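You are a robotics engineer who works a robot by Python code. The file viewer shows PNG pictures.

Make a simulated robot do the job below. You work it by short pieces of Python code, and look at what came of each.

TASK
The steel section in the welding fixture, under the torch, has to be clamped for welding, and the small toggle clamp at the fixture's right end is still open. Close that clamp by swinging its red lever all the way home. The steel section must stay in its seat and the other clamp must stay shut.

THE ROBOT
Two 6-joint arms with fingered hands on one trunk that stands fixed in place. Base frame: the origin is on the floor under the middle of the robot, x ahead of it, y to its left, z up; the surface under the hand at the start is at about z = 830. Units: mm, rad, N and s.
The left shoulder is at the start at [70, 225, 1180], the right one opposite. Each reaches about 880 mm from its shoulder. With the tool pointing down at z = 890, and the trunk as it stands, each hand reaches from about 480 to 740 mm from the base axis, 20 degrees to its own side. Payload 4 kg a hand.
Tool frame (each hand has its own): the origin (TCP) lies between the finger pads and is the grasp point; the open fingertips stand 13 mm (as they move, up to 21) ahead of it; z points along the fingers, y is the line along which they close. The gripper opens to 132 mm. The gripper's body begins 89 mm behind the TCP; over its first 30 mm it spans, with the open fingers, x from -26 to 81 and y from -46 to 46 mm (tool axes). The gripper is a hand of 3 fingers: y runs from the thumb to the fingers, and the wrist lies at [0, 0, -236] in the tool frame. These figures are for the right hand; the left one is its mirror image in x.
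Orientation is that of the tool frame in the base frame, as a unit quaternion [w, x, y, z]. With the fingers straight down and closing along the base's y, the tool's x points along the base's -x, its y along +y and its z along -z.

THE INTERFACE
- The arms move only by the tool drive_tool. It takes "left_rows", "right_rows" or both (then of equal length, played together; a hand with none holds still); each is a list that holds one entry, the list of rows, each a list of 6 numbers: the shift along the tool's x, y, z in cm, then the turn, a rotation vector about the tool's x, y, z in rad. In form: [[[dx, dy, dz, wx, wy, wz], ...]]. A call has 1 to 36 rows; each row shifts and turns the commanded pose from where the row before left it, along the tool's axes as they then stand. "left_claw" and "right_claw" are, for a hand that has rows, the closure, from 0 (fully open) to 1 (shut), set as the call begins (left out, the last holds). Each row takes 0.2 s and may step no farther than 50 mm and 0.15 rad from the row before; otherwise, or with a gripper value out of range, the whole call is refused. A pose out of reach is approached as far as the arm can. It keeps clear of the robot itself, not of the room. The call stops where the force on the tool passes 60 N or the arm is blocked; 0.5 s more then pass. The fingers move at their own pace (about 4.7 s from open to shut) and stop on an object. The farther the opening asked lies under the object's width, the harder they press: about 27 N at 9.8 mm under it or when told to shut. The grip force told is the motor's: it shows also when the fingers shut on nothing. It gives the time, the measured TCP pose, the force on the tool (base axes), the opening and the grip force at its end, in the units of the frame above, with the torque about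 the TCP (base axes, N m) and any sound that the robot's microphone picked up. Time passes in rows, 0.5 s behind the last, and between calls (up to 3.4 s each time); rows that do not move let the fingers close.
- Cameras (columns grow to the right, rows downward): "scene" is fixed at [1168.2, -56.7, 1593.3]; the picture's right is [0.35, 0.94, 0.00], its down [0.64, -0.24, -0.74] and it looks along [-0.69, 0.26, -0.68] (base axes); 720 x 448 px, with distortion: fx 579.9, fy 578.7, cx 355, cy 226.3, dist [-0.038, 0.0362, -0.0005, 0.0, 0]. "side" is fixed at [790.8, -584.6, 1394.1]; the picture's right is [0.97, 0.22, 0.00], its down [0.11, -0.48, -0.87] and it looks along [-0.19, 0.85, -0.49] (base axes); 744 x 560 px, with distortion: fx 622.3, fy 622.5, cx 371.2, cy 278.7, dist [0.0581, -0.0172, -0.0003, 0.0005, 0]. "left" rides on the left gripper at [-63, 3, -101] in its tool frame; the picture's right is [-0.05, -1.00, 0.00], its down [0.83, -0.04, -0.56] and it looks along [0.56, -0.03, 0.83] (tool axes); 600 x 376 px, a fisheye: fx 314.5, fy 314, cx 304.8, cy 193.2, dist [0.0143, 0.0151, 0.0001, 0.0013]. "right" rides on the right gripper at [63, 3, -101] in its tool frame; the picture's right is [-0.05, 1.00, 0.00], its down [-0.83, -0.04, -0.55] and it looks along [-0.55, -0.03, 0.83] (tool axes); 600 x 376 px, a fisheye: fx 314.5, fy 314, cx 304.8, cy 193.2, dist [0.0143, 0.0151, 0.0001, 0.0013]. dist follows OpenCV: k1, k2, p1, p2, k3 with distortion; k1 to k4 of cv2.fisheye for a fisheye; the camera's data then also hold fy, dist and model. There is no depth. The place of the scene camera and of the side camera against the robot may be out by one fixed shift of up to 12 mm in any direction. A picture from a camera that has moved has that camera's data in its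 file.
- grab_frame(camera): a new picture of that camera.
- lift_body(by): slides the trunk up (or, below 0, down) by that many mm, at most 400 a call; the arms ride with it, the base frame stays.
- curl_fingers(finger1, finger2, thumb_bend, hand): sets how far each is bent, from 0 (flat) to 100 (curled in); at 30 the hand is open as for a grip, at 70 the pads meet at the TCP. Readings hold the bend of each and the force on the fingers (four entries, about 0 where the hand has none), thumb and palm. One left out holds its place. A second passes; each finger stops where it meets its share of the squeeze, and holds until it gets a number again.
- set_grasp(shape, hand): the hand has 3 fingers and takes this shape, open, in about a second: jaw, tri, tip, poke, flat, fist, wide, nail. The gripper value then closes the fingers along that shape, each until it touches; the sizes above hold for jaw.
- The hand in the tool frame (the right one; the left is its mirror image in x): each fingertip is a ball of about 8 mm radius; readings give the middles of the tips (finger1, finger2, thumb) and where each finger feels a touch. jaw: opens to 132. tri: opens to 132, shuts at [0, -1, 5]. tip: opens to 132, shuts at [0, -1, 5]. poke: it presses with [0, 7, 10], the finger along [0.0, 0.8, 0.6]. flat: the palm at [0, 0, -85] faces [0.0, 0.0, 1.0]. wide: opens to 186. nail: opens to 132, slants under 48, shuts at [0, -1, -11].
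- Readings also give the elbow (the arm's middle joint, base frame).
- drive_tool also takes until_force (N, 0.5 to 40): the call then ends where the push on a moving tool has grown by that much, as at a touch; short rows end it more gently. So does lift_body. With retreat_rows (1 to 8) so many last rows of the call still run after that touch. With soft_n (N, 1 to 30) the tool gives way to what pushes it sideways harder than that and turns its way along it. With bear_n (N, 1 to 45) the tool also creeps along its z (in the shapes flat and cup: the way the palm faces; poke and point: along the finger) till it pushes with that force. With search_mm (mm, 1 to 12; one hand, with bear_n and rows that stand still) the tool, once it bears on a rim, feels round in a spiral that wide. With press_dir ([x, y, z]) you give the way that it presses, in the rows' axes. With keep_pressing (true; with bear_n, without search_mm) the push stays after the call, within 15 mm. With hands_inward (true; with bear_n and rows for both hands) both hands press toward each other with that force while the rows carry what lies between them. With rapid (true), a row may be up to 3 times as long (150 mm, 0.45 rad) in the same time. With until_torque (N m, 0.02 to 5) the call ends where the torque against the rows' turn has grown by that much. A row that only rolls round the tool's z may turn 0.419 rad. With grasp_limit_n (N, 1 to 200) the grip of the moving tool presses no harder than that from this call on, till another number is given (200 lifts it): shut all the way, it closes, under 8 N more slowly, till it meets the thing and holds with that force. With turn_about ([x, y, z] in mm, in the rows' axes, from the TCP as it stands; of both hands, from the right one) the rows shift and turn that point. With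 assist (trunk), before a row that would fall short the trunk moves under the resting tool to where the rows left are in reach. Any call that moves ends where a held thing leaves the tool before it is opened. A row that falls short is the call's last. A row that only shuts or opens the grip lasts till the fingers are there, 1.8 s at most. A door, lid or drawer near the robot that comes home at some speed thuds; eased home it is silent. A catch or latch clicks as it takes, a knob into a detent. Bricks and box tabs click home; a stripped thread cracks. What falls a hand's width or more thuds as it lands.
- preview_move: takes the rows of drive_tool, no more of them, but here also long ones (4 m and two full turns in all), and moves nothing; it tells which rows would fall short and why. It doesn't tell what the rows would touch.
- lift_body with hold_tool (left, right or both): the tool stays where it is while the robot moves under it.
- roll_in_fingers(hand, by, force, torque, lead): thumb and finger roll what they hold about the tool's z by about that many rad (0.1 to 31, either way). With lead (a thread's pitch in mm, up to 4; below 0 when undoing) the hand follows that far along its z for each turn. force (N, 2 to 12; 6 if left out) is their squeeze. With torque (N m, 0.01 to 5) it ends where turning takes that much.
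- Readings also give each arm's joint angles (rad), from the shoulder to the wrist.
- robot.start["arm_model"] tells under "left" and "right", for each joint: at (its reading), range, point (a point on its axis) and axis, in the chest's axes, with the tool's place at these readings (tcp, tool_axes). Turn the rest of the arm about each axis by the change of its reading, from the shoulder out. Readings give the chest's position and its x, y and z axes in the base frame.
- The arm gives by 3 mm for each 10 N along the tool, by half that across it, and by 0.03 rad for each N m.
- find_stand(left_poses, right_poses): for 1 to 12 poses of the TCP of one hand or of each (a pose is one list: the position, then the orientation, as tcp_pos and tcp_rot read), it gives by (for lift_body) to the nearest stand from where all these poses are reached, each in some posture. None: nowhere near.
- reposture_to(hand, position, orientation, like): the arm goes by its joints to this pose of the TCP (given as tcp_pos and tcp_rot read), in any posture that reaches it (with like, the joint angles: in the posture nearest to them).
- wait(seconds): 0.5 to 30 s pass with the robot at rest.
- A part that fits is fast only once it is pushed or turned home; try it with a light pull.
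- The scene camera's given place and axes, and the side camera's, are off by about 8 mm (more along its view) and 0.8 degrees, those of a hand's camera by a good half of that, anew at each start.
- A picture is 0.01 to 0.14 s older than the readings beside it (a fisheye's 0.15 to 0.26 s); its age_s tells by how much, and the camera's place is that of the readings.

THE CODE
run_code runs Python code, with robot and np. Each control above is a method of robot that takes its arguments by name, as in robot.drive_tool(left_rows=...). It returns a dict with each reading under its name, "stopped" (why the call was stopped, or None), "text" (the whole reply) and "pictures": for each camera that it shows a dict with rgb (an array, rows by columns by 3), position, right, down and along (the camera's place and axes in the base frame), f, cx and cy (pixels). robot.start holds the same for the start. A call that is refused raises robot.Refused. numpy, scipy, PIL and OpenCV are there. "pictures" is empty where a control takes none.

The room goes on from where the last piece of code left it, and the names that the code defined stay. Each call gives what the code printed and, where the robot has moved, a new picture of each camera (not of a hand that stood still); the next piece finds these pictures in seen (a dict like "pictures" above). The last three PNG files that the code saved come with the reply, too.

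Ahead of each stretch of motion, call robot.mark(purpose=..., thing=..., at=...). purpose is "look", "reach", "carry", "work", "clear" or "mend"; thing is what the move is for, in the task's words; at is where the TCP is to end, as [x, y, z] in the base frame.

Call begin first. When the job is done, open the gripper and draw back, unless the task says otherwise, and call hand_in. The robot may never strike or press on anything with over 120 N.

Request:
begin()

```text
The code runs in /workdir/runs/start0.
clock: 0.0
left_tcp_pos: [546.6, 225.8, 1109.2]
left_tcp_rot: [0.0, -0.001, 1.0, -0.001]
left_contact_force: [-0.2, 0.3, -0.3]
left_moment: [0.01, 0.03, -0.01]
left_grip_width: 131.8
left_gripper_force: 0.1
left_shape: jaw
left_bend: [30.0, 30.0, 30.0]
left_finger forces: [0.0, 0.0, 0.0, 0.0, 0.0, 0.0]
left_fingertips: [[-11.9, 73.4, 5.3], [12.0, 74.0, 5.1], [0.3, -74.2, 3.7]]
left_joint angles: [2.745, 0.0, 0.0, 1.623, 0.0, -1.105, 1.571]
left_elbow: [220.8, 227.4, 1466.9]
right_tcp_pos: [659.2, -225.6, 939.2]
right_tcp_rot: [-0.001, 0.0, 1.0, 0.001]
right_contact_force: [0.1, -0.3, 0.2]
right_moment: [0.0, -0.01, -0.02]
right_grip_width: 131.9
right_gripper_force: 0.1
right_shape: jaw
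right_bend: [30.0, 30.0, 30.0]
right_finger forces: [0.0, 0.0, 0.0, 0.1, 0.0, 0.0]
right_fingertips: [[12.4, 74.0, 4.5], [-11.7, 74.1, 4.8], [-0.1, -75.7, 4.0]]
right_joint angles: [2.168, 0.0, 0.0, 1.175, 0.0, -0.976, -1.571]
right_elbow: [353.2, -223.7, 1335.0]
trunk travel left (down, up): [-713.0, 127.0]
chest position: [22.7, 0.3, 1178.9]
chest axes: [[0.9998, 0.0, -0.0192], [0.0, 1.0, 0.0], [0.0192, 0.0, 0.9998]]
at 0 s; pictures: scene, right, left, side
```

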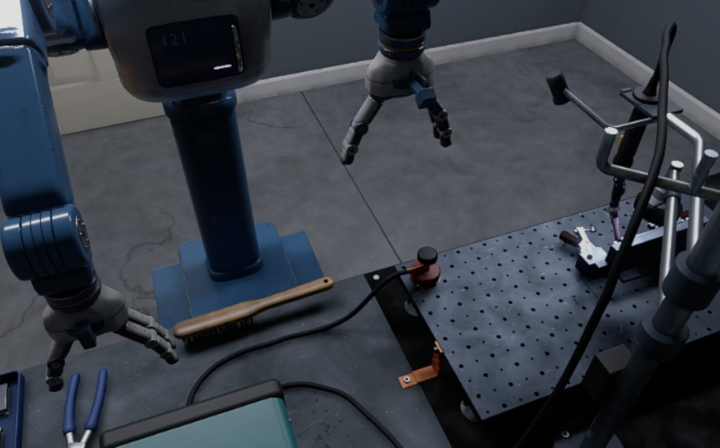

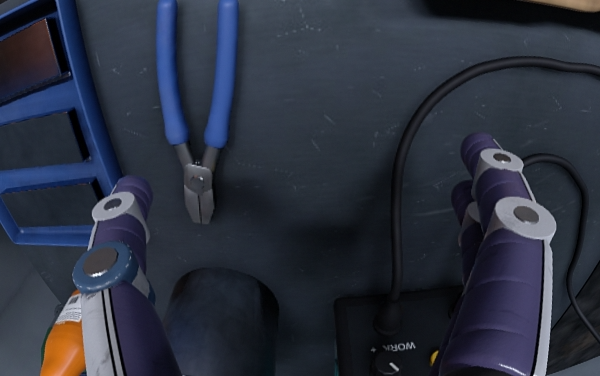

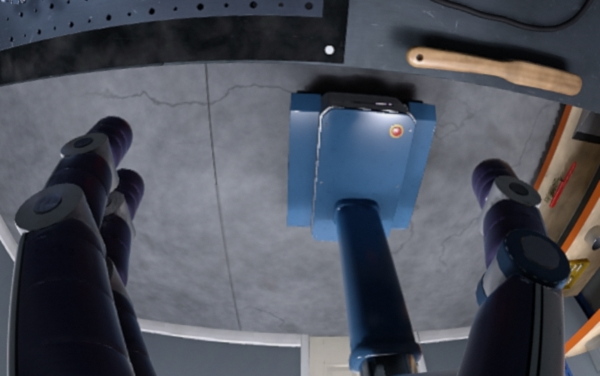

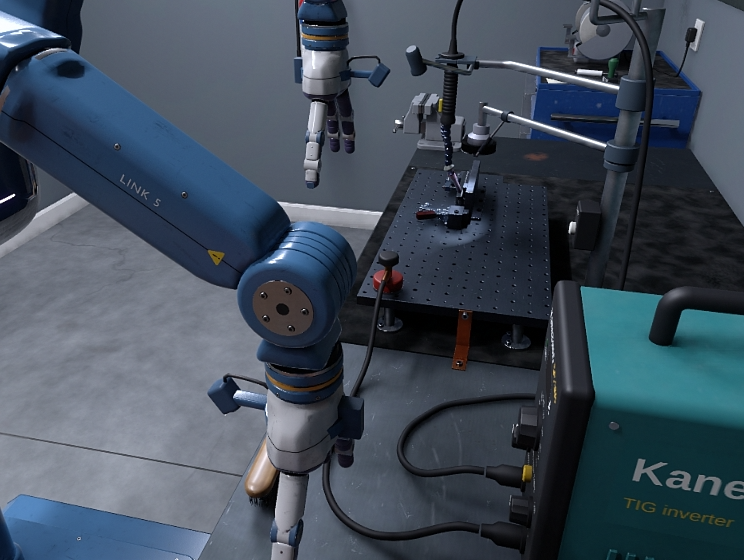

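```python
from PIL import Image
import cv2
P=robot.start['pictures']
print(P.keys(), P['scene'].keys())
for k in P:
    print(k,{a:b for a,b in P[k].items() if a!='rgb'})
print(robot.start['arm_model'])
def crop(pic,box,s,name,g=1.0):
    im=Image.fromarray(pic['rgb'] if isinstance(pic,dict) else pic).crop(box)
    im=im.resize((im.width*s,im.height*s),Image.BICUBIC)
    a=(np.array(im)/255.)**g
    Image.fromarray((a*255).astype('uint8')).save(name)
crop(P['scene'],(530,160,720,320),6,'a.png',0.65)
crop(P['side'],(390,120,520,250),8,'b.png',0.65)
```

```text
dict_keys(['scene', 'right', 'left', 'side']) dict_keys(['position', 'right', 'down', 'along', 'f', 'cx', 'cy', 'fy', 'dist', 'model', 'age_s', 'rgb'])
scene {'position': array([1168.2,  -56.7, 1593.3]), 'right': array([0.3478, 0.9376, 0.    ]), 'down': array([ 0.6354, -0.2357, -0.7353]), 'along': array([-0.6894,  0.2558, -0.6777]), 'f': 579.9, 'cx': 355.0, 'cy': 226.3, 'fy': 578.7, 'dist': array([-0.038 ,  0.0362, -0.0005,  0.    ,  0.    ]), 'model': 'radial', 'age_s': 0.044}
right {'position': array([ 595.9, -221.3, 1039.6]), 'right': array([5.140e-02, 9.986e-01, 2.000e-04]), 'down': array([ 0.8319, -0.0429,  0.5533]), 'along': array([ 0.5526, -0.0282, -0.833 ]), 'f': 314.5, 'cx': 304.8, 'cy': 193.2, 'fy': 314.0, 'dist': array([0.0143, 0.0151, 0.0001, 0.0013]), 'model': 'fisheye', 'age_s': 0.181}
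left {'position': array([ 609.6,  227.4, 1209.3]), 'right': array([ 5.380e-02, -9.985e-01,  6.000e-04]), 'down': array([-0.829 , -0.0443,  0.5573]), 'along': array([-0.5566, -0.0305, -0.8303]), 'f': 314.5, 'cx': 304.8, 'cy': 193.2, 'fy': 314.0, 'dist': array([0.0143, 0.0151, 0.0001, 0.0013]), 'model': 'fisheye', 'age_s': 0.178}
side {'position': array([ 790.8, -584.6, 1394.1]), 'right': array([0.9747, 0.2236, 0.    ]), 'down': array([ 0.1102, -0.4804, -0.8701]), 'along': array([-0.1946,  0.8481, -0.4929]), 'f': 622.3, 'cx': 371.2, 'cy': 278.7, 'fy': 622.5, 'dist': array([ 0.0581, -0.0172, -0.0003,  0.0005,  0.    ]), 'model': 'radial', 'age_s': 0.029}
{'left': {'at': [2.74505, 0.00035, 0.0, 1.62333, -0.00035, -1.10497, 1.5708], 'range': [[-1.15192, 2.96706], [-0.40143, 2.56563], [0.0, 0.0], [0.03491, 2.51327], [-2.86234, 2.86234], [-2.00713, 2.00713], [-3.00197, 3.00197]], 'point': [[47.3, 155.0, 1.3], [47.3, 225.0, 1.3], [82.9, 225.0, 91.3], [194.0, 225.1, 290.2], [298.8, 225.1, 275.1], [495.1, 225.1, 185.2], [497.1, 225.1, 130.2]], 'axis': [[0.0, -1.0, 0.0], [-0.9297, 0.0, 0.3684], [0.0, 0.0, 0.0], [-0.0001, 1.0, -0.0003], [-0.9091, 0.0, 0.4167], [0.0, -1.0, 0.0], [-0.036, 0.0, 0.9994]], 'slides': [False, False, False, False, False, False, False], 'tcp': [503.6, 225.1, -51.0], 'tool_axes': [[-0.9994, 0.0, -0.036], [0.0, 1.0, 0.0], [0.036, 0.0, -0.9994]]}, 'right': {'at': [2.16718, 0.0, 0.0, 1.17408, -0.00017, -0.97599, -1.57062], 'range': [[-1.15192, 2.96706], [-0.40143, 2.56563], [0.0, 0.0], [0.03491, 2.51327], [-2.86234, 2.86234], [-2.00713, 2.00713], [-3.00197, 3.00197]], 'point': [[47.3, -155.0, 1.3], [47.3, -225.0, 1.3], [126.3, -225.0, 57.2], [328.0, -225.0, 163.1], [430.0, -225.0, 134.7], [613.1, -225.0, 20.3], [615.1, -225.0, -34.6]], 'axis': [[0.0, -1.0, 0.0],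 [0.5774, 0.0, -0.8165], [0.0, 0.0, 0.0], [0.0001, 1.0, 0.0], [0.8481, 0.0, -0.5299], [0.0, -1.0, 0.0], [0.0364, 0.0, -0.9993]], 'slides': [False, False, False, False, False, False, False], 'tcp': [621.7, -225.0, -215.9], 'tool_axes': [[-0.9993, 0.0001, -0.0364], [0.0001, 1.0, 0.0], [0.0364, 0.0, -0.9993]]}}
at 0 s; pictures: a.png, b.png
```

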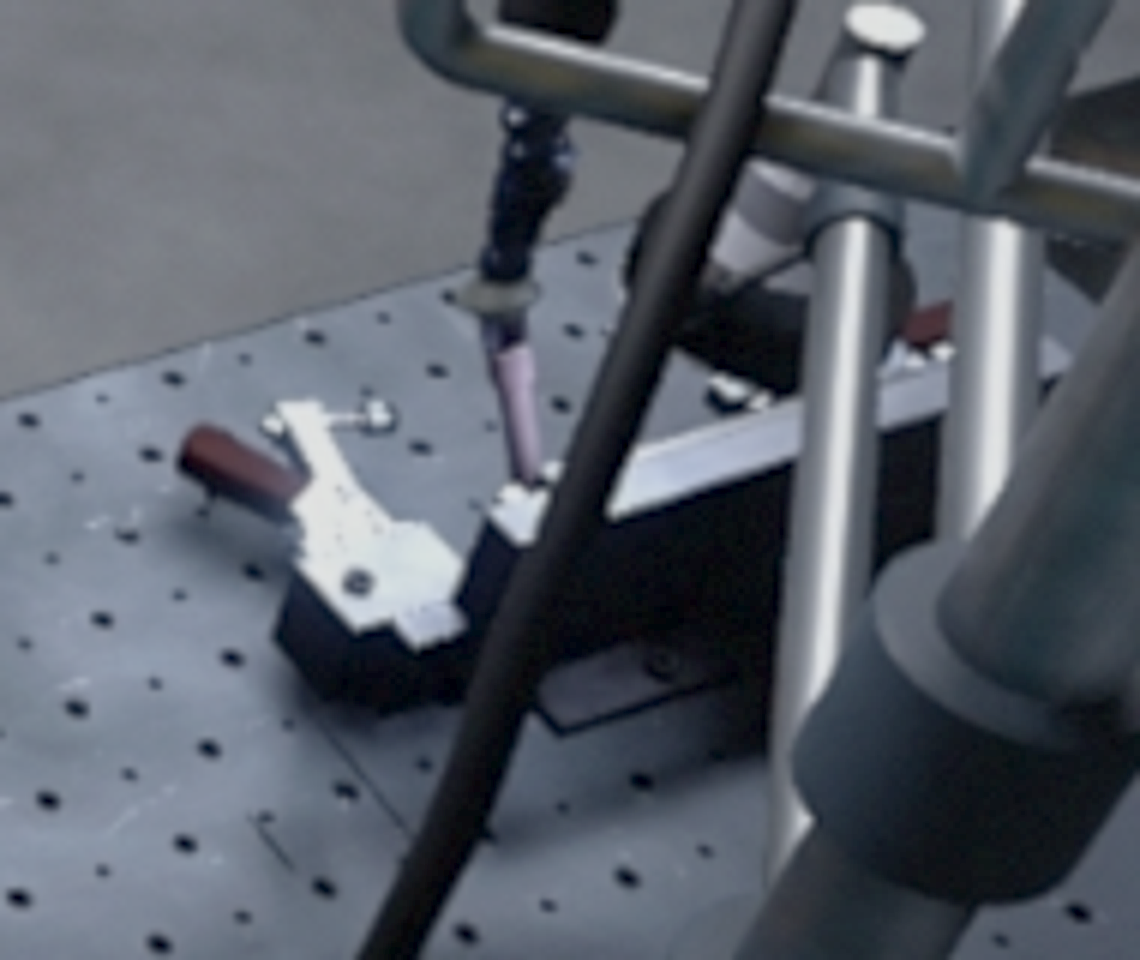

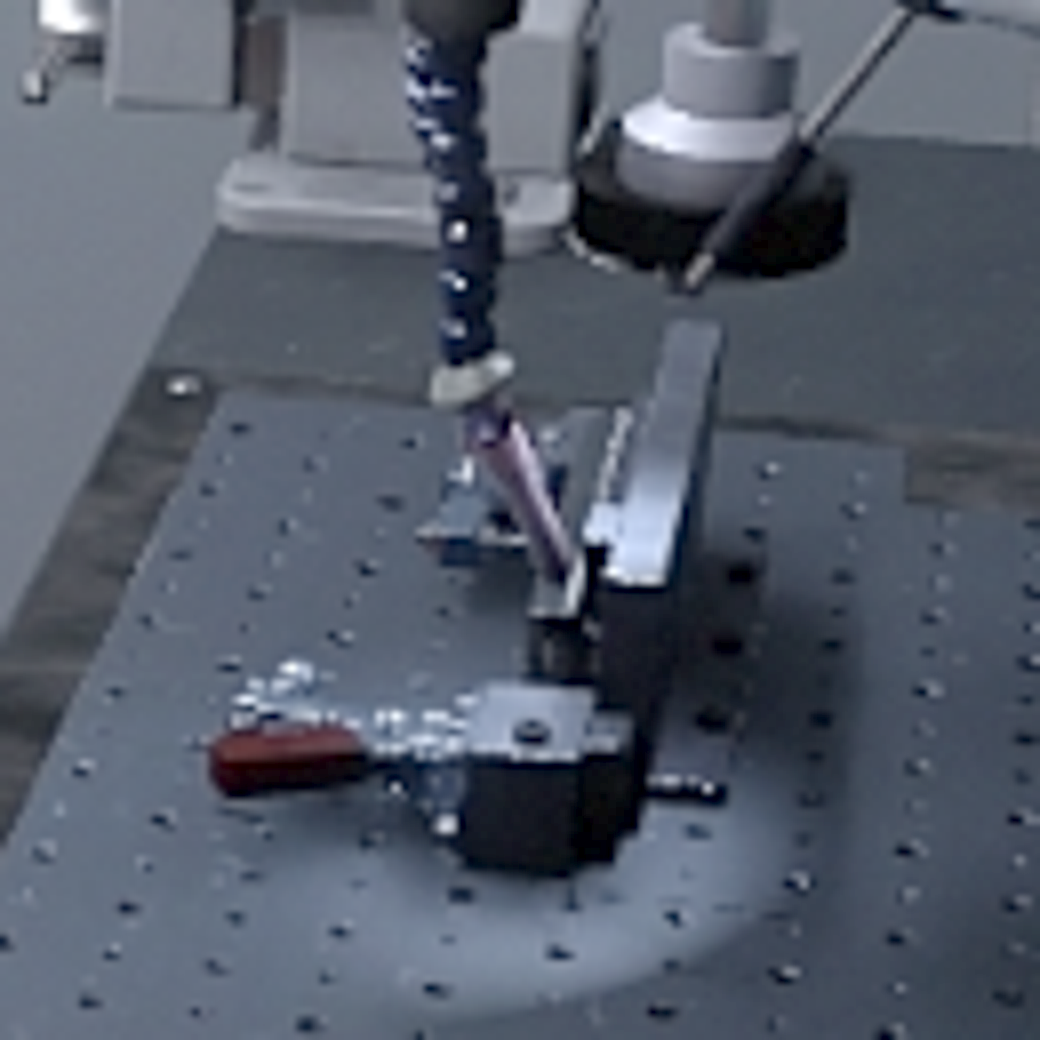

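```python
def avg(cam,n=12):
    fs=[robot.grab_frame(camera=cam) for i in range(n)]
    ps=[f['pictures'][cam] for f in fs]
    p=dict(ps[-1]); p['rgb']=np.mean([q['rgb'].astype(float) for q in ps],0).round().astype('uint8')
    return p
S=avg('scene');D=avg('side')
def Kof(p): return np.array([[p['f'],0,p['cx']],[0,p['fy'],p['cy']],[0,0,1.]])
def Rof(p): return np.array([p['right'],p['down'],p['along']]).T
def ray(p,u,v):
    pt=np.array([[[u,v]]],float)
    if p['model']=='fisheye': n=cv2.fisheye.undistortPoints(pt,Kof(p),np.array(p['dist'],float))[0,0]
    else: n=cv2.undistortPoints(pt,Kof(p),np.array(p['dist'],float))[0,0]
    d=Rof(p)@np.array([n[0],n[1],1]); return np.array(p['position'],float),d/np.linalg.norm(d)
def proj(p,X):
    X=np.atleast_2d(np.array(X,float)); c=(X-p['position'])@Rof(p)
    if p['model']=='fisheye': r=cv2.fisheye.projectPoints(c[:,None,:],np.zeros(3),np.zeros(3),Kof(p),np.array(p['dist'],float))[0]
    else: r=cv2.projectPoints(c,np.zeros(3),np.zeros(3),Kof(p),np.array(p['dist'],float))[0]
    return r[:,0,:]
def tri(*rs):
    A=np.zeros((3,3));b=np.zeros(3)
    for o,d in rs:
        M=np.eye(3)-np.outer(d,d);A+=M;b+=M@o
    X=np.linalg.solve(A,b)
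    return X.round(1),[round(float(np.linalg.norm(np.cross(X-o,d))),1) for o,d in rs]
def onz(p,u,v,z):
    o,d=ray(p,u,v);return (o+d*(z-o[2])/d[2]).round(1)
def sc(a,b): return (530+(a+.5)/6-.5,160+(b+.5)/6-.5)
def sd(a,b): return (390+(a+.5)/8-.5,120+(b+.5)/8-.5)
for n,a,b in [('lever end',(195,447),(222,762)),('bolt',(357,582),(532,732)),('torch ring',(497,295),(472,378)),('spindle head',(378,414),(295,675)),('lever root',(300,498),(362,752))]:
    print(n,tri(ray(S,*sc(*a)),ray(D,*sd(*b))))
def crop(pic,box,s,name,g=1.0):
    im=Image.fromarray(pic['rgb'] if isinstance(pic,dict) else pic).crop(box)
    im=im.resize((im.width*s,im.height*s),Image.LANCZOS)
    a=(np.array(im)/255.)**g
    Image.fromarray((a*255).astype('uint8')).save(name)
crop(S,(550,210,630,290),12,'a.png',0.8)
crop(D,(405,170,495,240),12,'b.png',0.65)
crop(D,(370,0,670,320),3,'c.png',0.65)
```

```text
lever end (array([624.6, 522.1, 910.7]), [6.7, 6.7])
bolt (array([698.7, 516.4, 928.3]), [7.1, 7.1])
torch ring (array([ 676.1,  553.4, 1000.7]), [6.5, 6.5])
spindle head (array([633.6, 578. , 912.2]), [7.5, 7.5])
lever root (array([656. , 534.5, 912.5]), [8.4, 8.4])
at 0 s; pictures: a.png, b.png, c.png
```

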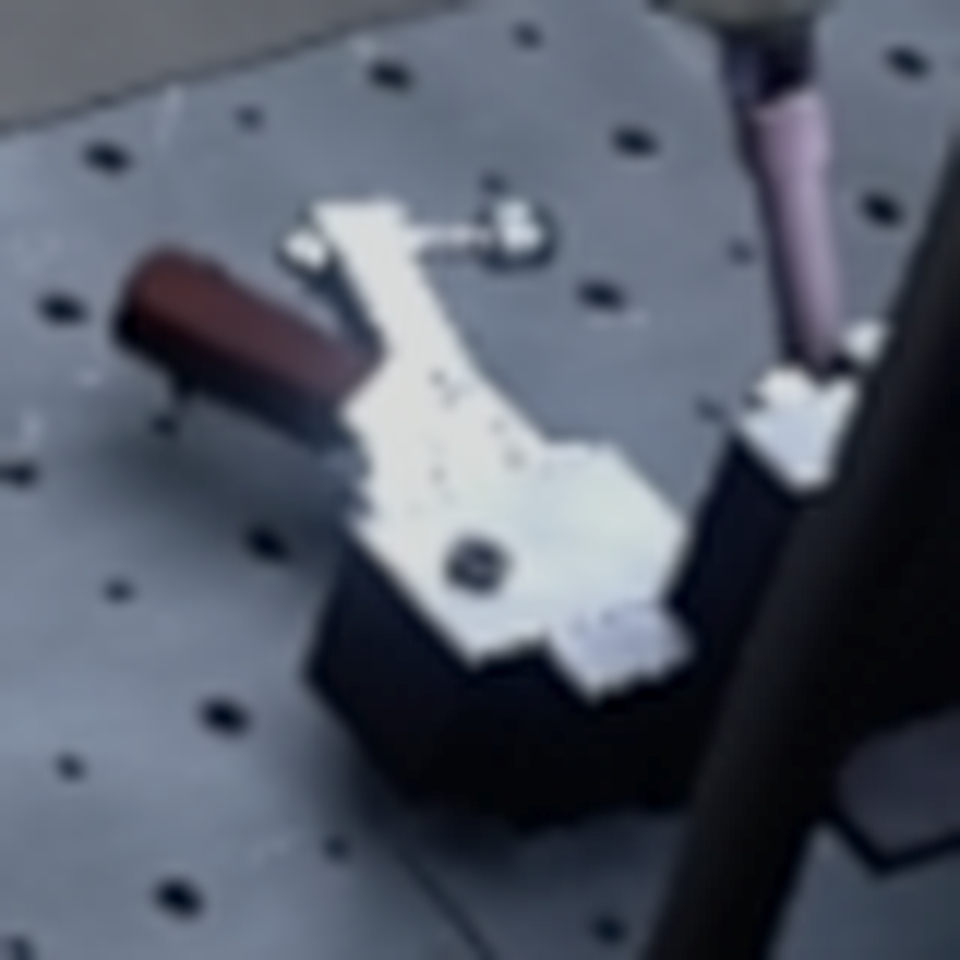

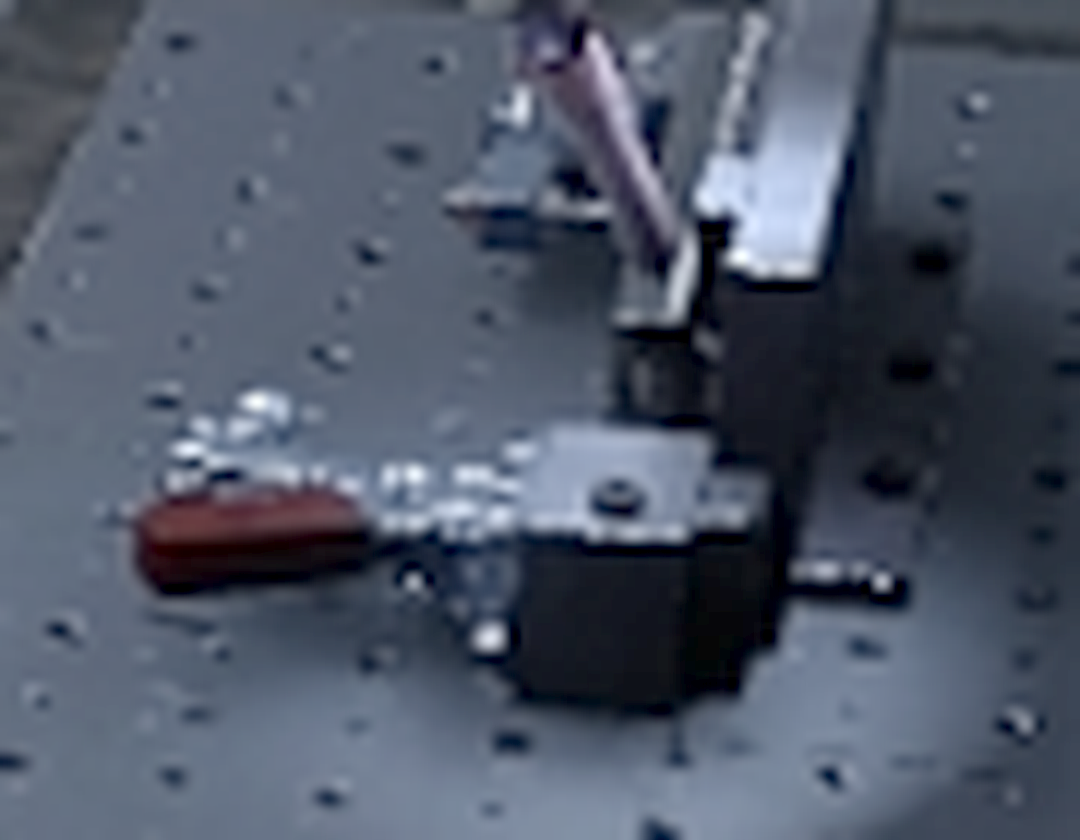

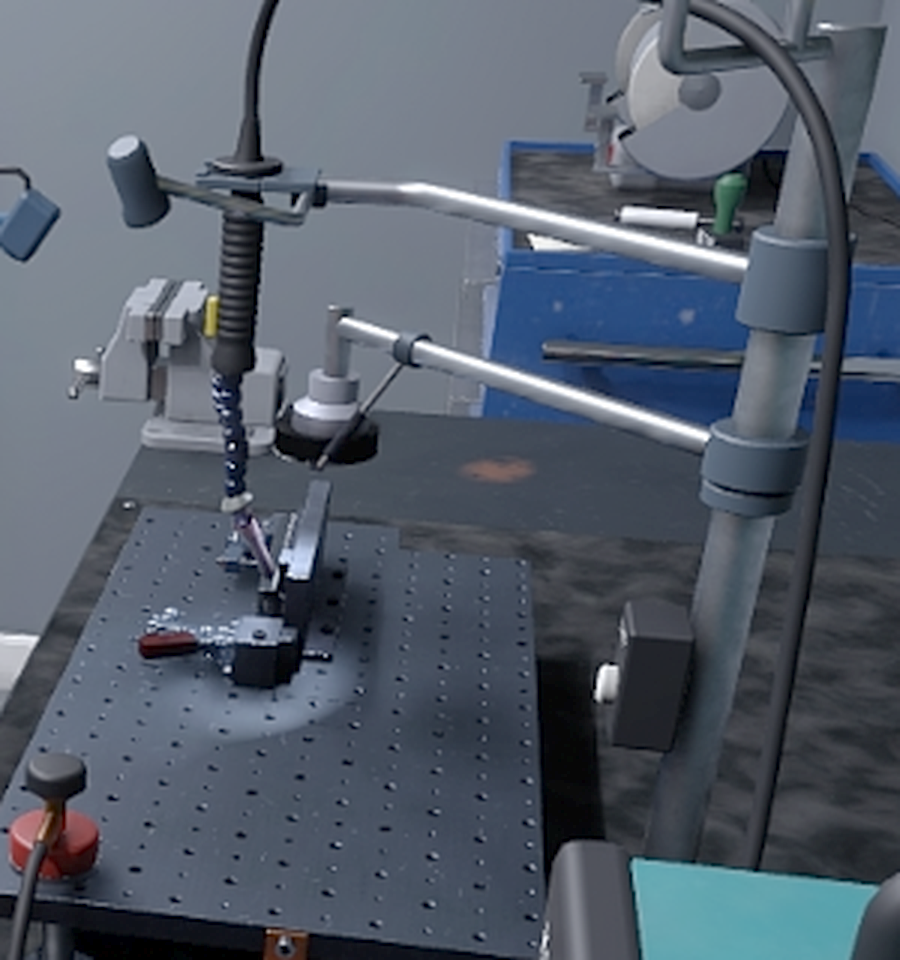

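```python
for n,a,b in [('lamp top',(555,77),(411.5,49)),('lamp bottom',(561,102),(419,73)),('torch top',(648,97),(450.5,56)),('torch handle bottom',(621,170),(448,122)),('ground knob',(427,253),(388.5,256)),('plate corner near',(483,419),(547.5,317)),('left thumb',(347,159),(312,183))]:
    print(n,tri(ray(S,*a),ray(D,*b)))
from scipy.spatial.transform import Rotation as Rot
def q2R(q): return Rot.from_quat([q[1],q[2],q[3],q[0]]).as_matrix()
def R2q(R): q=Rot.from_matrix(R).as_quat(); return [float(q[3]),float(q[0]),float(q[1]),float(q[2])]
st=robot.start
print(st.keys())
for nm,p in (('a',S),('b',D)):
    s=2
    im=cv2.resize(((p['rgb']/255.)**.65*255).astype('uint8'),None,fx=s,fy=s,interpolation=cv2.INTER_CUBIC)
    for h in ('left','right'):
        X=np.array(st[h+'_tcp_pos'])+np.array(st[h+'_fingertips'])@q2R(st[h+'_tcp_rot']).T
        uv=proj(p,X);print(nm,h,X.round(0),uv.round(1))
        for u,v in uv: cv2.circle(im,(int((u+.5)*s),int((v+.5)*s)),3,(255,255,0),-1)
    Image.fromarray(im).save(nm+'.png')
```

```text
lamp top (array([ 622.2,  422.4, 1227.4]), [2.8, 2.8])
lamp bottom (array([ 632.4,  434.6, 1191.6]), [4.7, 4.7])
torch top (array([ 669.6,  543.9, 1198.7]), [3.8, 3.8])
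torch handle bottom (array([ 674.3,  539. , 1085.1]), [1.4, 1.4])
ground knob (array([619.2, 266. , 949.8]), [6.8, 6.8])
plate corner near (array([868.2, 234. , 890. ]), [4.0, 4.0])
left thumb (array([ 534.5,  166.7, 1098.5]), [5.0, 5.0])
dict_keys(['stopped', 'text', 'clock', 'left_tcp_pos', 'left_tcp_rot', 'left_contact_force', 'left_moment', 'left_grip_width', 'left_gripper_force', 'left_shape', 'left_bend', 'left_finger forces', 'left_fingertips', 'left_joint angles', 'left_elbow', 'right_tcp_pos', 'right_tcp_rot', 'right_contact_force', 'right_moment', 'right_grip_width', 'right_gripper_force', 'right_shape', 'right_bend', 'right_finger forces', 'right_fingertips', 'right_joint angles', 'right_elbow', 'trunk travel left (down, up)', 'chest position', 'chest axes', 'pictures', 'arm_model'])
a left [[ 558.  299. 1104.]
 [ 534.  300. 1104.]
 [ 546.  152. 1106.]] [[438.5 149.9]
 [431.7 141. ]
 [340.1 165.4]]
a right [[ 647. -152.  935.]
 [ 671. -151.  935.]
 [ 659. -301.  935.]] [[155.5 355.3]
 [157.7 369.7]
 [ 37.2 396.6]]
b left [[ 558.  299. 1104.]
 [ 534.  300. 1104.]
 [ 546.  152. 1106.]] [[352.  147.2]
 [336.7 145.9]
 [314.9 179.4]]
b right [[ 647. -152.  935.]
 [ 671. -151.  935.]
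 [ 659. -301.  935.]] [[327.4 455.4]
 [350.9 459.6]
 [288.1 597.8]]
at 0 s; pictures: a.png, b.png
```

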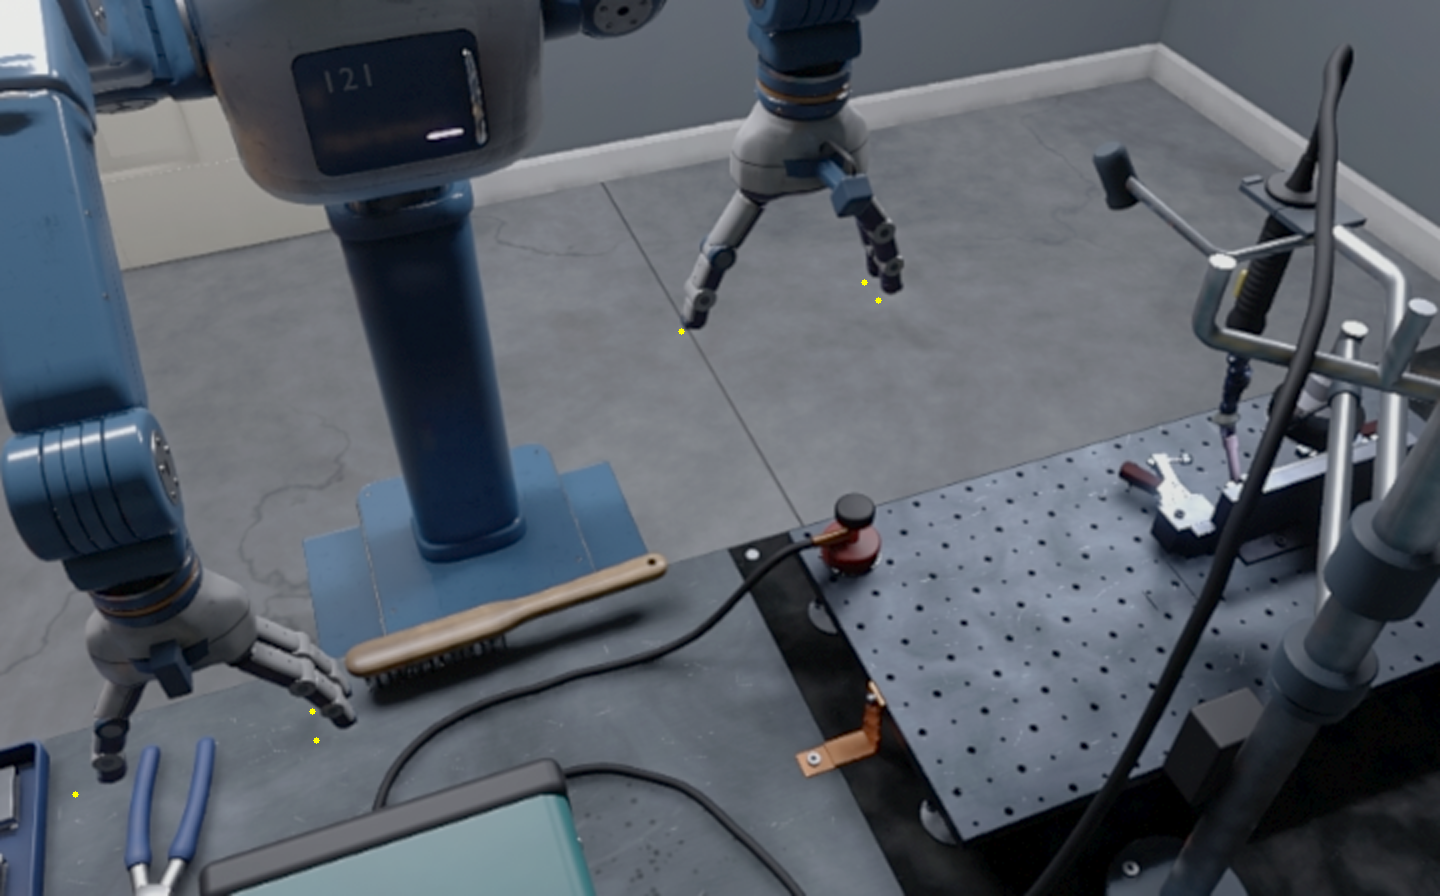

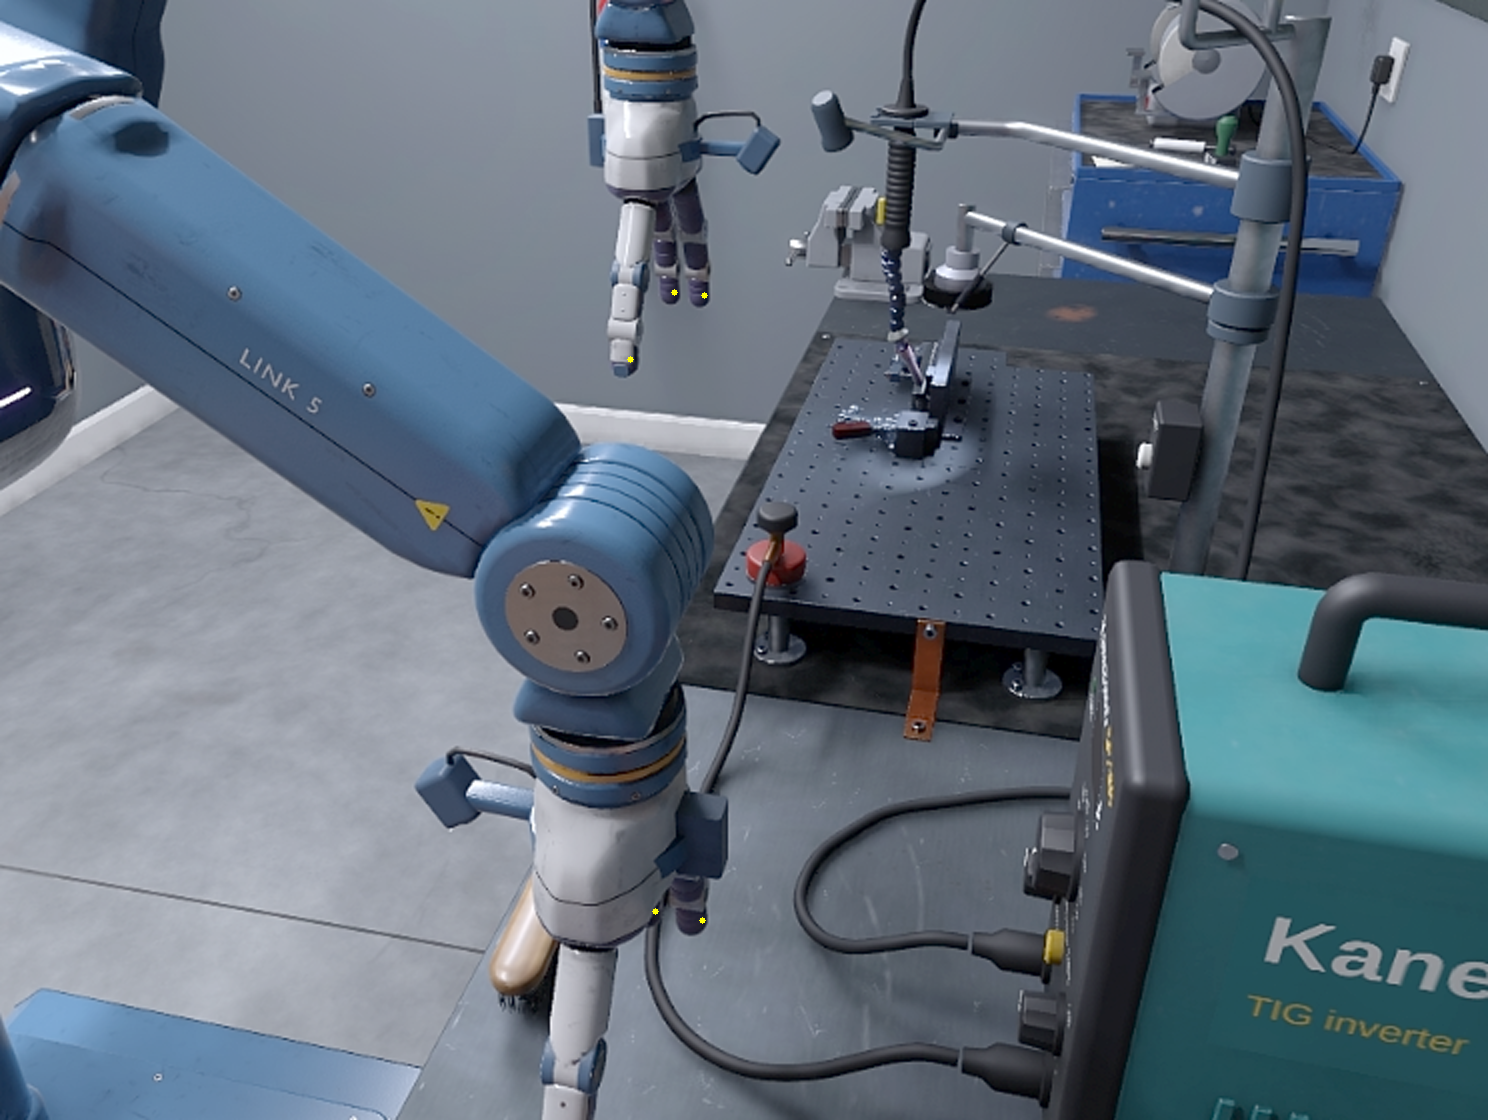

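```python
from scipy.optimize import least_squares
def tips(r,h): return np.array(r[h+'_tcp_pos'])+np.array(r[h+'_fingertips'])@q2R(r[h+'_tcp_rot']).T
TL=tips(st,'left');TR=tips(st,'right')
kS=[(TL[0],(445.3,141)),(TL[1],(438,132.5)),(TL[2],(347.3,158)),(TR[0],(169,344)),(TR[1],(171.3,357)),(TR[2],(54.3,383))]
kD=[(TL[0],(349.7,147.3)),(TL[1],(334.3,146.3)),(TL[2],(311.5,181)),(TR[1],(345,459.3))]
com={'lever end':(sc(195,447),sd(222,762)),'bolt':(sc(357,582),sd(532,732)),'torch ring':(sc(497,295),sd(472,378)),'spindle head':(sc(378,414),sd(295,675)),
'lamp top':((555,75),(411.5,49)),'lamp bottom':((561,102),(419,73)),'torch top':((648,95),(450.5,56)),'ground knob':((427,253),(388.5,256)),'plate corner':((481,419),(549,319)),'strap bolt':((406.5,379),(459.5,363))}
def adj(p,x):
    q=dict(p);R=Rot.from_rotvec(x[3:]).as_matrix()@Rof(p)
    q['position']=p['position']+x[:3];q['right'],q['down'],q['along']=R.T;return q
def res(x):
    a=adj(S,np.r_[x[:3]+x[12:],x[3:6]]);b=adj(D,np.r_[x[6:9]+x[12:],x[9:12]]);r=[]
    for p,k in((a,kS),(b,kD)):
        for X,uv in k:r+=list((proj(p,X)[0]-uv)/0.8)
    for n,(u,v) in com.items():
        o1,d1=ray(a,*u);o2,d2=ray(b,*v);c=np.cross(d1,d2);r.append((o1-o2)@c/np.linalg.norm(c)/3)
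    return np.r_[r,x[:3]/6,x[6:9]/6,x[12:]/6,x[3:6]/.01,x[9:12]/.01]
o=least_squares(res,np.zeros(15),x_scale=[1,1,1,.001,.001,.001]*2+[1]*3,diff_step=None);x=o.x;print(x.round(3),o.fun.round(1))
xS=np.r_[x[:3]+x[12:],x[3:6]];xD=np.r_[x[6:9]+x[12:],x[9:12]]
S2=adj(S,xS);D2=adj(D,xD)
for n,(u,v) in com.items(): print(n,tri(ray(S2,*u),ray(D2,*v)))
def ortho(p,z,x0,x1,y0,y1,s,name,g=.7,step=20):
    # top view: up = +x, left = +y
    xs=np.arange(x1,x0,-1/s);ys=np.arange(y1,y0,-1/s)
    X,Y=np.meshgrid(xs,ys,indexing='ij')
    uv=proj(p,np.c_[X.ravel(),Y.ravel(),np.full(X.size,z)]).reshape(*X.shape,2).astype('float32')
    im=cv2.remap(p['rgb'],uv[...,0],uv[...,1],cv2.INTER_CUBIC)
    im=((im/255.)**g*255).astype('uint8')
    for xx in range(int(np.ceil(x0/step)*step),x1,step):
        cv2.putText(im,str(xx),(2,int((x1-xx)*s)+4),0,.45,(255,255,0),1)
        for yy in range(int(np.ceil(y0/step)*step),y1,step):
            cv2.drawMarker(im,(int((y1-yy)*s),int((x1-xx)*s)),(0,255,0),0,6)
            cv2.putText(im,str(yy),(int((y1-yy)*s)-14,12),0,.45,(255,255,0),1)
    Image.fromarray(im).save(name);return im
ortho(S2,915,560,780,420,780,3,'a.png');ortho(D2,915,560,780,420,780,3,'b.png');
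```

```text
[ 5.082e+00 -3.807e+00  2.682e+00 -1.400e-02 -7.000e-03  6.000e-03
  1.810e+00  1.647e+00  1.650e+00 -4.000e-03 -0.000e+00  4.000e-03
  6.893e+00 -2.160e+00  4.332e+00] [-0.5  0.6  0.2  0.2  0.8 -1.1 -0.5 -0.6 -0.5  0.6  0.4  0.5 -0.4  0.7
 -0.1  0.2  0.2 -0.8  0.2 -0.   0.2 -0.1 -0.  -0.3  0.2  0.  -0.  -0.4
  1.  -0.4  0.8 -0.6  0.4  0.3  0.3  0.3  1.1 -0.4  0.7 -1.4 -0.7  0.6
 -0.4 -0.   0.4]
lever end (array([635.3, 502.5, 913.6]), [0.2, 0.2])
bolt (array([708.4, 498.3, 930.6]), [0.2, 0.2])
torch ring (array([ 685.2,  536.1, 1001.8]), [0.1, 0.1])
spindle head (array([643.8, 558.2, 914.4]), [0.5, 0.5])
lamp top (array([ 630. ,  409. , 1228.3]), [0.4, 0.4])
lamp bottom (array([ 641. ,  420.5, 1191.6]), [0.1, 0.1])
torch top (array([ 676.5,  530.5, 1198.8]), [0.0, 0.0])
ground knob (array([631. , 248.2, 954.8]), [0.6, 0.6])
plate corner (array([878.8, 215.1, 895.6]), [1.6, 1.6])
strap bolt (array([757.2, 165.1, 833.4]), [0.6, 0.6])
at 0 s; pictures: a.png, b.png
```

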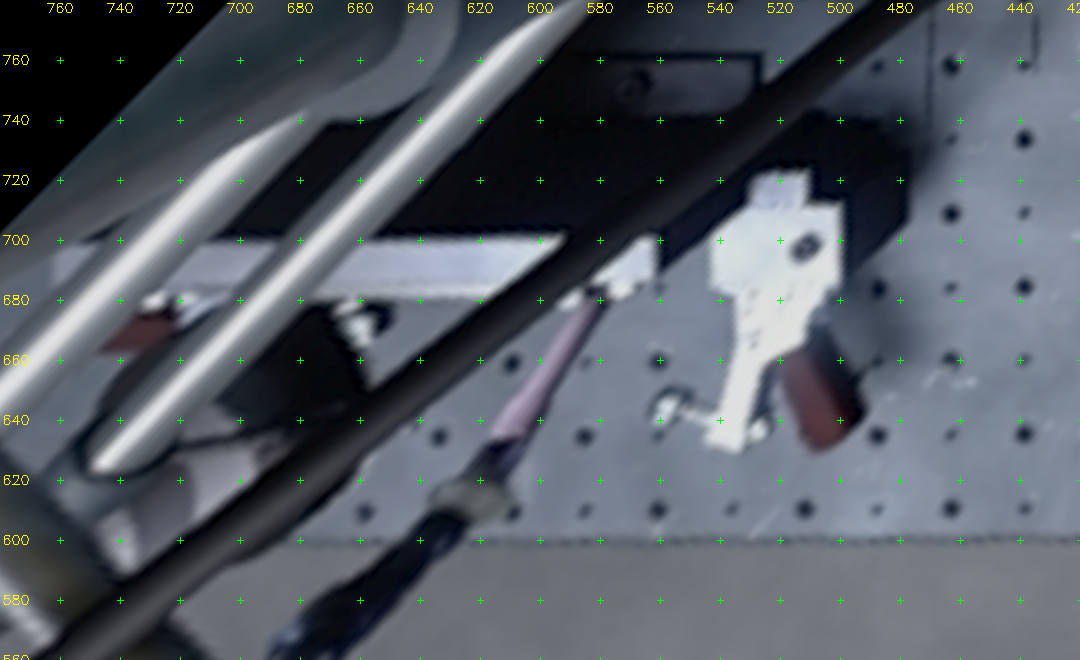

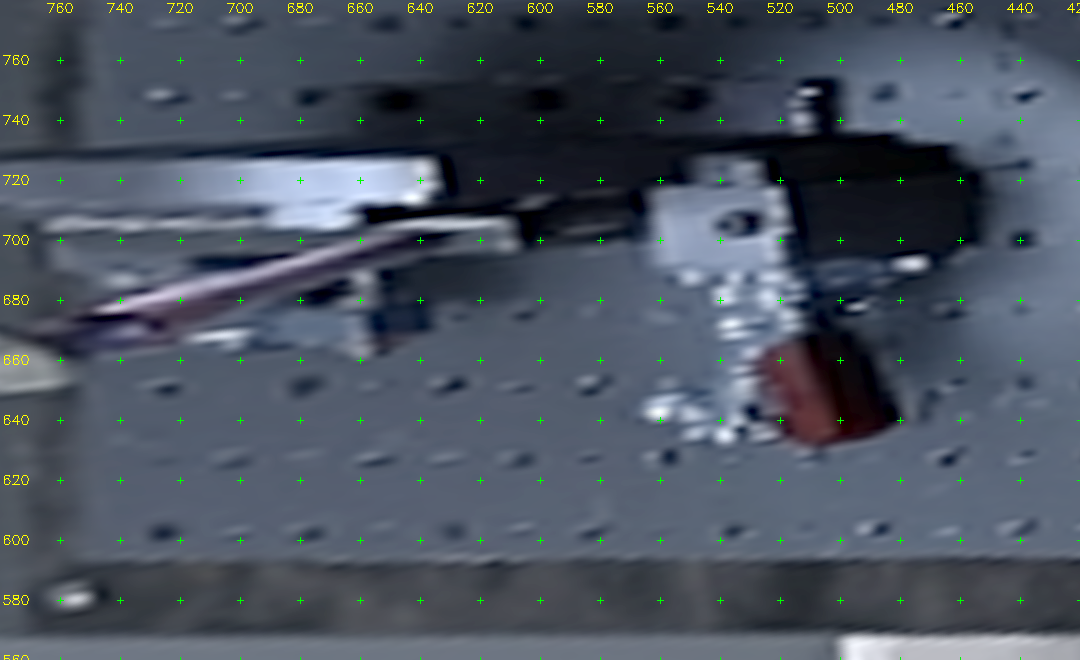

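```python
AM=st['arm_model']['left']
def fk(q,r=st):
    C=np.array(r['chest position']);A=np.array(r['chest axes']).T
    R=np.eye(3);t=np.zeros(3);pts=[]
    for i in range(7):
        p=np.array(AM['point'][i]);a=np.array(AM['axis'][i]);pts.append(C+A@(R@p+t))
        Ri=Rot.from_rotvec(a*(q[i]-AM['at'][i])).as_matrix()
        t=R@(p-Ri@p)+t;R=R@Ri
    return C+A@(R@np.array(AM['tcp'])+t),A@R@np.array(AM['tool_axes']).T,np.array(pts)
q0=np.array(st['left_joint angles']);print(fk(q0))
def ik(p,R,q,r=st):
    idx=[0,1,3,4,5,6]
    def f(x):
        qq=np.zeros(7);qq[idx]=x;a,b,_=fk(qq,r);return np.r_[a-p,200*Rot.from_matrix(b@R.T).as_rotvec()]
    o=least_squares(f,q[idx]);qq=np.zeros(7);qq[idx]=o.x;return qq,np.linalg.norm(o.fun)
def ori(az,pit,roll=0):
    a,p=np.radians([az,pit]);z=np.array([np.cos(a)*np.cos(p),np.sin(a)*np.cos(p),-np.sin(p)]);y=np.array([-np.sin(a),np.cos(a),0])
    return np.c_[np.cross(y,z),y,z]@Rot.from_rotvec([0,0,np.radians(roll)]).as_matrix()
TH=np.array([0,-75,4.])
for az,pit,roll in [(30,45,10),(30,55,12),(30,65,15),(20,60,15),(10,60,20),(0,60,25),(15,70,20),(20,35,10),(40,55,5)]:
    R=ori(az,pit,roll)
    for T in ([635,517,915],[668,470,915]):
        p=np.array(T)-R@TH;q,e=ik(p,R,q0);print(az,pit,roll,p.round(0),q.round(2),round(e,1),fk(q)[2][[3,5]].round(0).tolist(),'f',(p+R@[12,74,5]).round(0),'cam',(p+R@[-90,0,-120]).round(0))
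```

```text
(array([ 525.32446739,  225.28428037, 1118.3182113 ]), array([[-9.99887064e-01, -2.16734515e-04,  1.70542955e-02],
       [-2.16646771e-04,  9.99999977e-01,  7.80390756e-06],
       [-1.70542968e-02,  4.10787233e-06, -9.99887088e-01]]), array([[  70.0155    ,  155.3       , 1179.29158   ],
       [  70.0155    ,  225.3       , 1179.29158   ],
       [ 107.34084259,  225.26612419, 1268.58818838],
       [ 222.24734697,  225.28707788, 1465.30956282],
       [ 326.74125286,  225.27847741, 1448.22967906],
       [ 521.30212777,  225.28244154, 1354.63317308],
       [ 522.25948477,  225.28287133, 1299.6060107 ]]))
30 45 10 [604. 584. 927.] [ 2.42  0.96  0.    1.62 -2.28 -0.42  3.09] 0.0 [[214.0, 490.0, 1298.0], [459.0, 501.0, 1094.0]] f [570. 651. 924.] cam [ 592.  560. 1075.]
30 45 10 [637. 537. 927.] [ 2.31  0.73  0.    1.61 -2.3  -0.39  3.35] 0.0 [[266.0, 442.0, 1319.0], [492.0, 454.0, 1094.0]] f [603. 604. 924.] cam [ 625.  513. 1075.]
30 55 12 [607. 586. 927.] [ 2.37  0.86  0.    1.47 -1.48 -0.38  2.36] 0.0 [[237.0, 471.0, 1309.0], [490.0, 518.0, 1121.0]] f [575. 654. 925.] cam [ 620.  571. 1076.]
30 55 12 [640. 539. 927.] [ 2.29  0.68  0.    1.45 -1.39 -0.34  2.47] 0.0 [[279.0, 428.0, 1321.0], [523.0, 471.0, 1121.0]] f [608. 607. 925.] cam [ 653.  524. 1076.]
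30 65 15 [613. 588. 927.] [ 2.27  0.77  0.    1.25 -0.79 -0.53  1.72] 0.0 [[268.0, 449.0, 1306.0], [526.0, 538.0, 1141.0]] f [583. 657. 925.] cam [ 649.  582. 1072.]
30 65 15 [646. 541. 927.] [ 2.2   0.62  0.    1.23 -0.68 -0.52  1.77] 0.0 [[300.0, 412.0, 1310.0], [559.0, 491.0, 1141.0]] f [616. 610. 925.] cam [ 682.  535. 1072.]
20 60 15 [624. 590. 928.] [ 2.28  0.82  0.    1.27 -0.72 -0.42  1.46] 0.0 [[257.0, 460.0, 1301.0], [513.0, 550.0, 1133.0]] f [607. 663. 928.] cam [ 646.  573. 1076.]
20 60 15 [657. 543. 928.] [ 2.21  0.67  0.    1.26 -0.63 -0.39  1.53] 0.0 [[291.0, 425.0, 1307.0], [546.0, 503.0, 1133.0]] f [640. 616. 928.] cam [ 679.  526. 1076.]
10 60 20 [643. 590. 931.] [ 2.2   0.79  0.    1.13 -0.31 -0.48  0.86] 0.0 [[272.0, 454.0, 1289.0], [526.0, 569.0, 1136.0]] f [644. 665. 934.] cam [ 661.  562. 1077.]
10 60 20 [676. 543. 931.] [ 2.15  0.66  0.    1.12 -0.24 -0.45  0.93] 0.0 [[301.0, 422.0, 1293.0], [559.0, 522.0, 1136.0]] f [677. 618. 934.] cam [ 694.  515. 1077.]
0 60 25 [660. 585. 934.] [ 2.1   0.75  0.    0.96 -0.01 -0.61  0.39] 0.0 [[289.0, 445.0, 1273.0], [542.0, 585.0, 1139.0]] f [681. 657. 940.] cam [ 671.  547. 1079.]
0 60 25 [693. 538. 934.] [ 2.06  0.63  0.    0.96  0.04 -0.58  0.47] 0.0 [[314.0, 416.0, 1275.0], [575.0, 538.0, 1139.0]] f [714. 610. 940.] cam [ 704.  500. 1079.]
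15 70 20 [639. 591. 928.] [ 2.08  0.69  0.    0.92 -0.26 -0.74  0.97] 0.0 [[301.0, 432.0, 1273.0], [561.0, 570.0, 1150.0]] f [634. 666. 928.] cam [ 684.  571. 1069.]
15 70 20 [672. 544. 928.] [ 2.03  0.58  0.    0.89 -0.21 -0.74  1.04] 0.0 [[325.0, 402.0, 1272.0], [594.0, 523.0, 1150.0]] f [667. 619. 928.] cam [ 717.  524. 1069.]
20 35 10 [614. 588. 928.] [ 2.42  1.1   0.    1.63 -2.97 -0.36  3.48] 0.0 [[189.0, 513.0, 1270.0], [432.0, 522.0, 1064.0]] f [592. 660. 926.] cam [ 574.  557. 1069.]
20 35 10 [647. 541. 928.] [ 2.3   0.85  0.    1.64 -3.05 -0.41  3.83] 0.0 [[249.0, 468.0, 1298.0], [465.0, 475.0, 1064.0]] f [625. 613. 926.] cam [ 607.  510. 1069.]
40 55 5 [589. 576. 922.] [ 2.39  0.84  0.    1.56 -1.72 -0.49  2.9 ] 0.0 [[239.0, 465.0, 1316.0], [485.0, 489.0, 1116.0]] f [540. 632. 915.] cam [ 598.  573. 1072.]
40 55 5 [622. 529. 922.] [ 2.3   0.64  0.    1.54 -1.6  -0.44  2.99] 0.0 [[283.0, 418.0, 1329.0], [518.0, 442.0, 1116.0]] f [573. 585. 915.] cam [ 631.  526. 1072.]
at 0 s; pictures: none, as the robot has not moved
```

```python
def ony(p,u,v,y):
    o,d=ray(p,u,v);return (o+d*(y-o[1])/d[1]).round(1)
p0=np.array(st['left_tcp_pos']);R0=q2R(st['left_tcp_rot'])
camc=[R0.T@(ony(D2,u,v,228)-p0) for u,v in [(390,70),(379,87),(369,80),(380,63),(374,57)]]
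print(np.round(camc))
def rows_from(p,R,poses):
    rows=[]
    for p1,R1 in poses:
        rows.append([float(v) for v in np.r_[R.T@(p1-p)/10,Rot.from_matrix(R.T@R1).as_rotvec()]]);p,R=p1,R1
    return rows
def slerp(Ra,Rb,s): return Ra@Rot.from_rotvec(s*Rot.from_matrix(Ra.T@Rb).as_rotvec()).as_matrix()
def segd(P_,a,b):
    a=np.array(a,float);b=np.array(b,float);t=np.clip((P_-a)@(b-a)/((b-a)@(b-a)),0,1);return np.linalg.norm(P_-a-t*(b-a))
OBS={'lamp':([630,409,1228],[641,420,1191],15),'torch':([676,530,1200],[682,525,1085],15),'neck':([682,525,1085],[685,536,1000],10),'tplate':([655,500,1198],[655,560,1198],12),'ground':([631,248,955],[631,248,900],25)}
HB=[(c,14) for c in camc]+[([0,0,z],52) for z in(-110,-140,-180,-236)]+[([12,74,5],9),([-12,74,5],9),(TH,9)]
def clear(poses):
    return {n:round(min(segd(p+R@np.array(c),a,b)-r-rr for p,R in poses for c,rr in HB)) for n,(a,b,r) in OBS.items()}
R1=ori(30,53,9)
T1=np.array([595,520,960.]);p1=T1-R1@TH
N=18;poses=[]
c1=p0+[-35,110,-50];c2=p1+[-55,-60,55]
for i in range(1,N+1):
    t=i/N;s=t*t*(3-2*t)
    poses.append(((1-s)**3*p0+3*s*(1-s)**2*c1+3*s*s*(1-s)*c2+s**3*p1,slerp(R0,R1,s)))
rows=rows_from(p0,R0,poses);print(p1,np.abs(rows).max(0),clear(poses))
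q=q0
for p,R in poses: q,e=ik(p,R,q);print(p.round(0),q.round(2))
print(robot.preview_move(left_rows=[rows])['text'])
```

```text
[[ -87.    2. -124.]
 [ -73.    2. -103.]
 [ -59.    2. -111.]
 [ -74.    2. -132.]
 [ -66.    2. -139.]]
[563.99164788 587.63363896 970.25538788] [0.59672424 3.35958025 1.66413919 0.01809446 0.05084081 0.02913859] {'lamp': 38, 'torch': 93, 'neck': 81, 'tplate': 76, 'ground': 110}
[ 546.  229. 1108.] [ 2.67  0.01  0.    1.54 -0.01 -1.13  1.58]
[ 543.  237. 1104.] [ 2.68  0.03  0.    1.57 -0.04 -1.09  1.59]
[ 539.  252. 1098.] [ 2.7   0.07  0.    1.62 -0.09 -1.04  1.61]
[ 535.  271. 1091.] [ 2.72  0.12  0.    1.68 -0.17 -0.97  1.65]
[ 530.  295. 1082.] [ 2.75  0.2   0.    1.74 -0.28 -0.9   1.71]
[ 526.  324. 1073.] [ 2.77  0.3   0.    1.79 -0.44 -0.84  1.8 ]
[ 523.  356. 1063.] [ 2.8   0.43  0.    1.84 -0.64 -0.81  1.92]
[ 522.  391. 1052.] [ 2.82  0.57  0.    1.86 -0.86 -0.8   2.04]
[ 522.  425. 1042.] [ 2.85  0.72  0.    1.87 -1.08 -0.82  2.14]
[ 523.  459. 1031.] [ 2.87  0.86  0.    1.87 -1.27 -0.85  2.21]
[ 527.  491. 1020.] [ 2.89  0.99  0.    1.85 -1.43 -0.88  2.25]
[ 532.  518. 1009.] [ 2.9   1.09  0.    1.82 -1.56 -0.88  2.27]
[539. 541. 999.] [ 2.89  1.16  0.    1.78 -1.65 -0.87  2.29]
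[546. 559. 990.] [ 2.86  1.19  0.    1.75 -1.71 -0.83  2.32]
[553. 572. 982.] [ 2.82  1.19  0.    1.72 -1.76 -0.77  2.36]
[559. 581. 976.] [ 2.78  1.18  0.    1.7  -1.79 -0.72  2.4 ]
[563. 586. 972.] [ 2.75  1.16  0.    1.68 -1.81 -0.69  2.43]
[564. 588. 970.] [ 2.74  1.16  0.    1.68 -1.81 -0.67  2.44]
every row is in reach
left fingertips at the last pose, as now bent (base frame): [[546.0, 660.0, 981.0], [528.0, 654.0, 966.0], [594.0, 519.0, 960.0]]
at 0 s; pictures: scene, side
```

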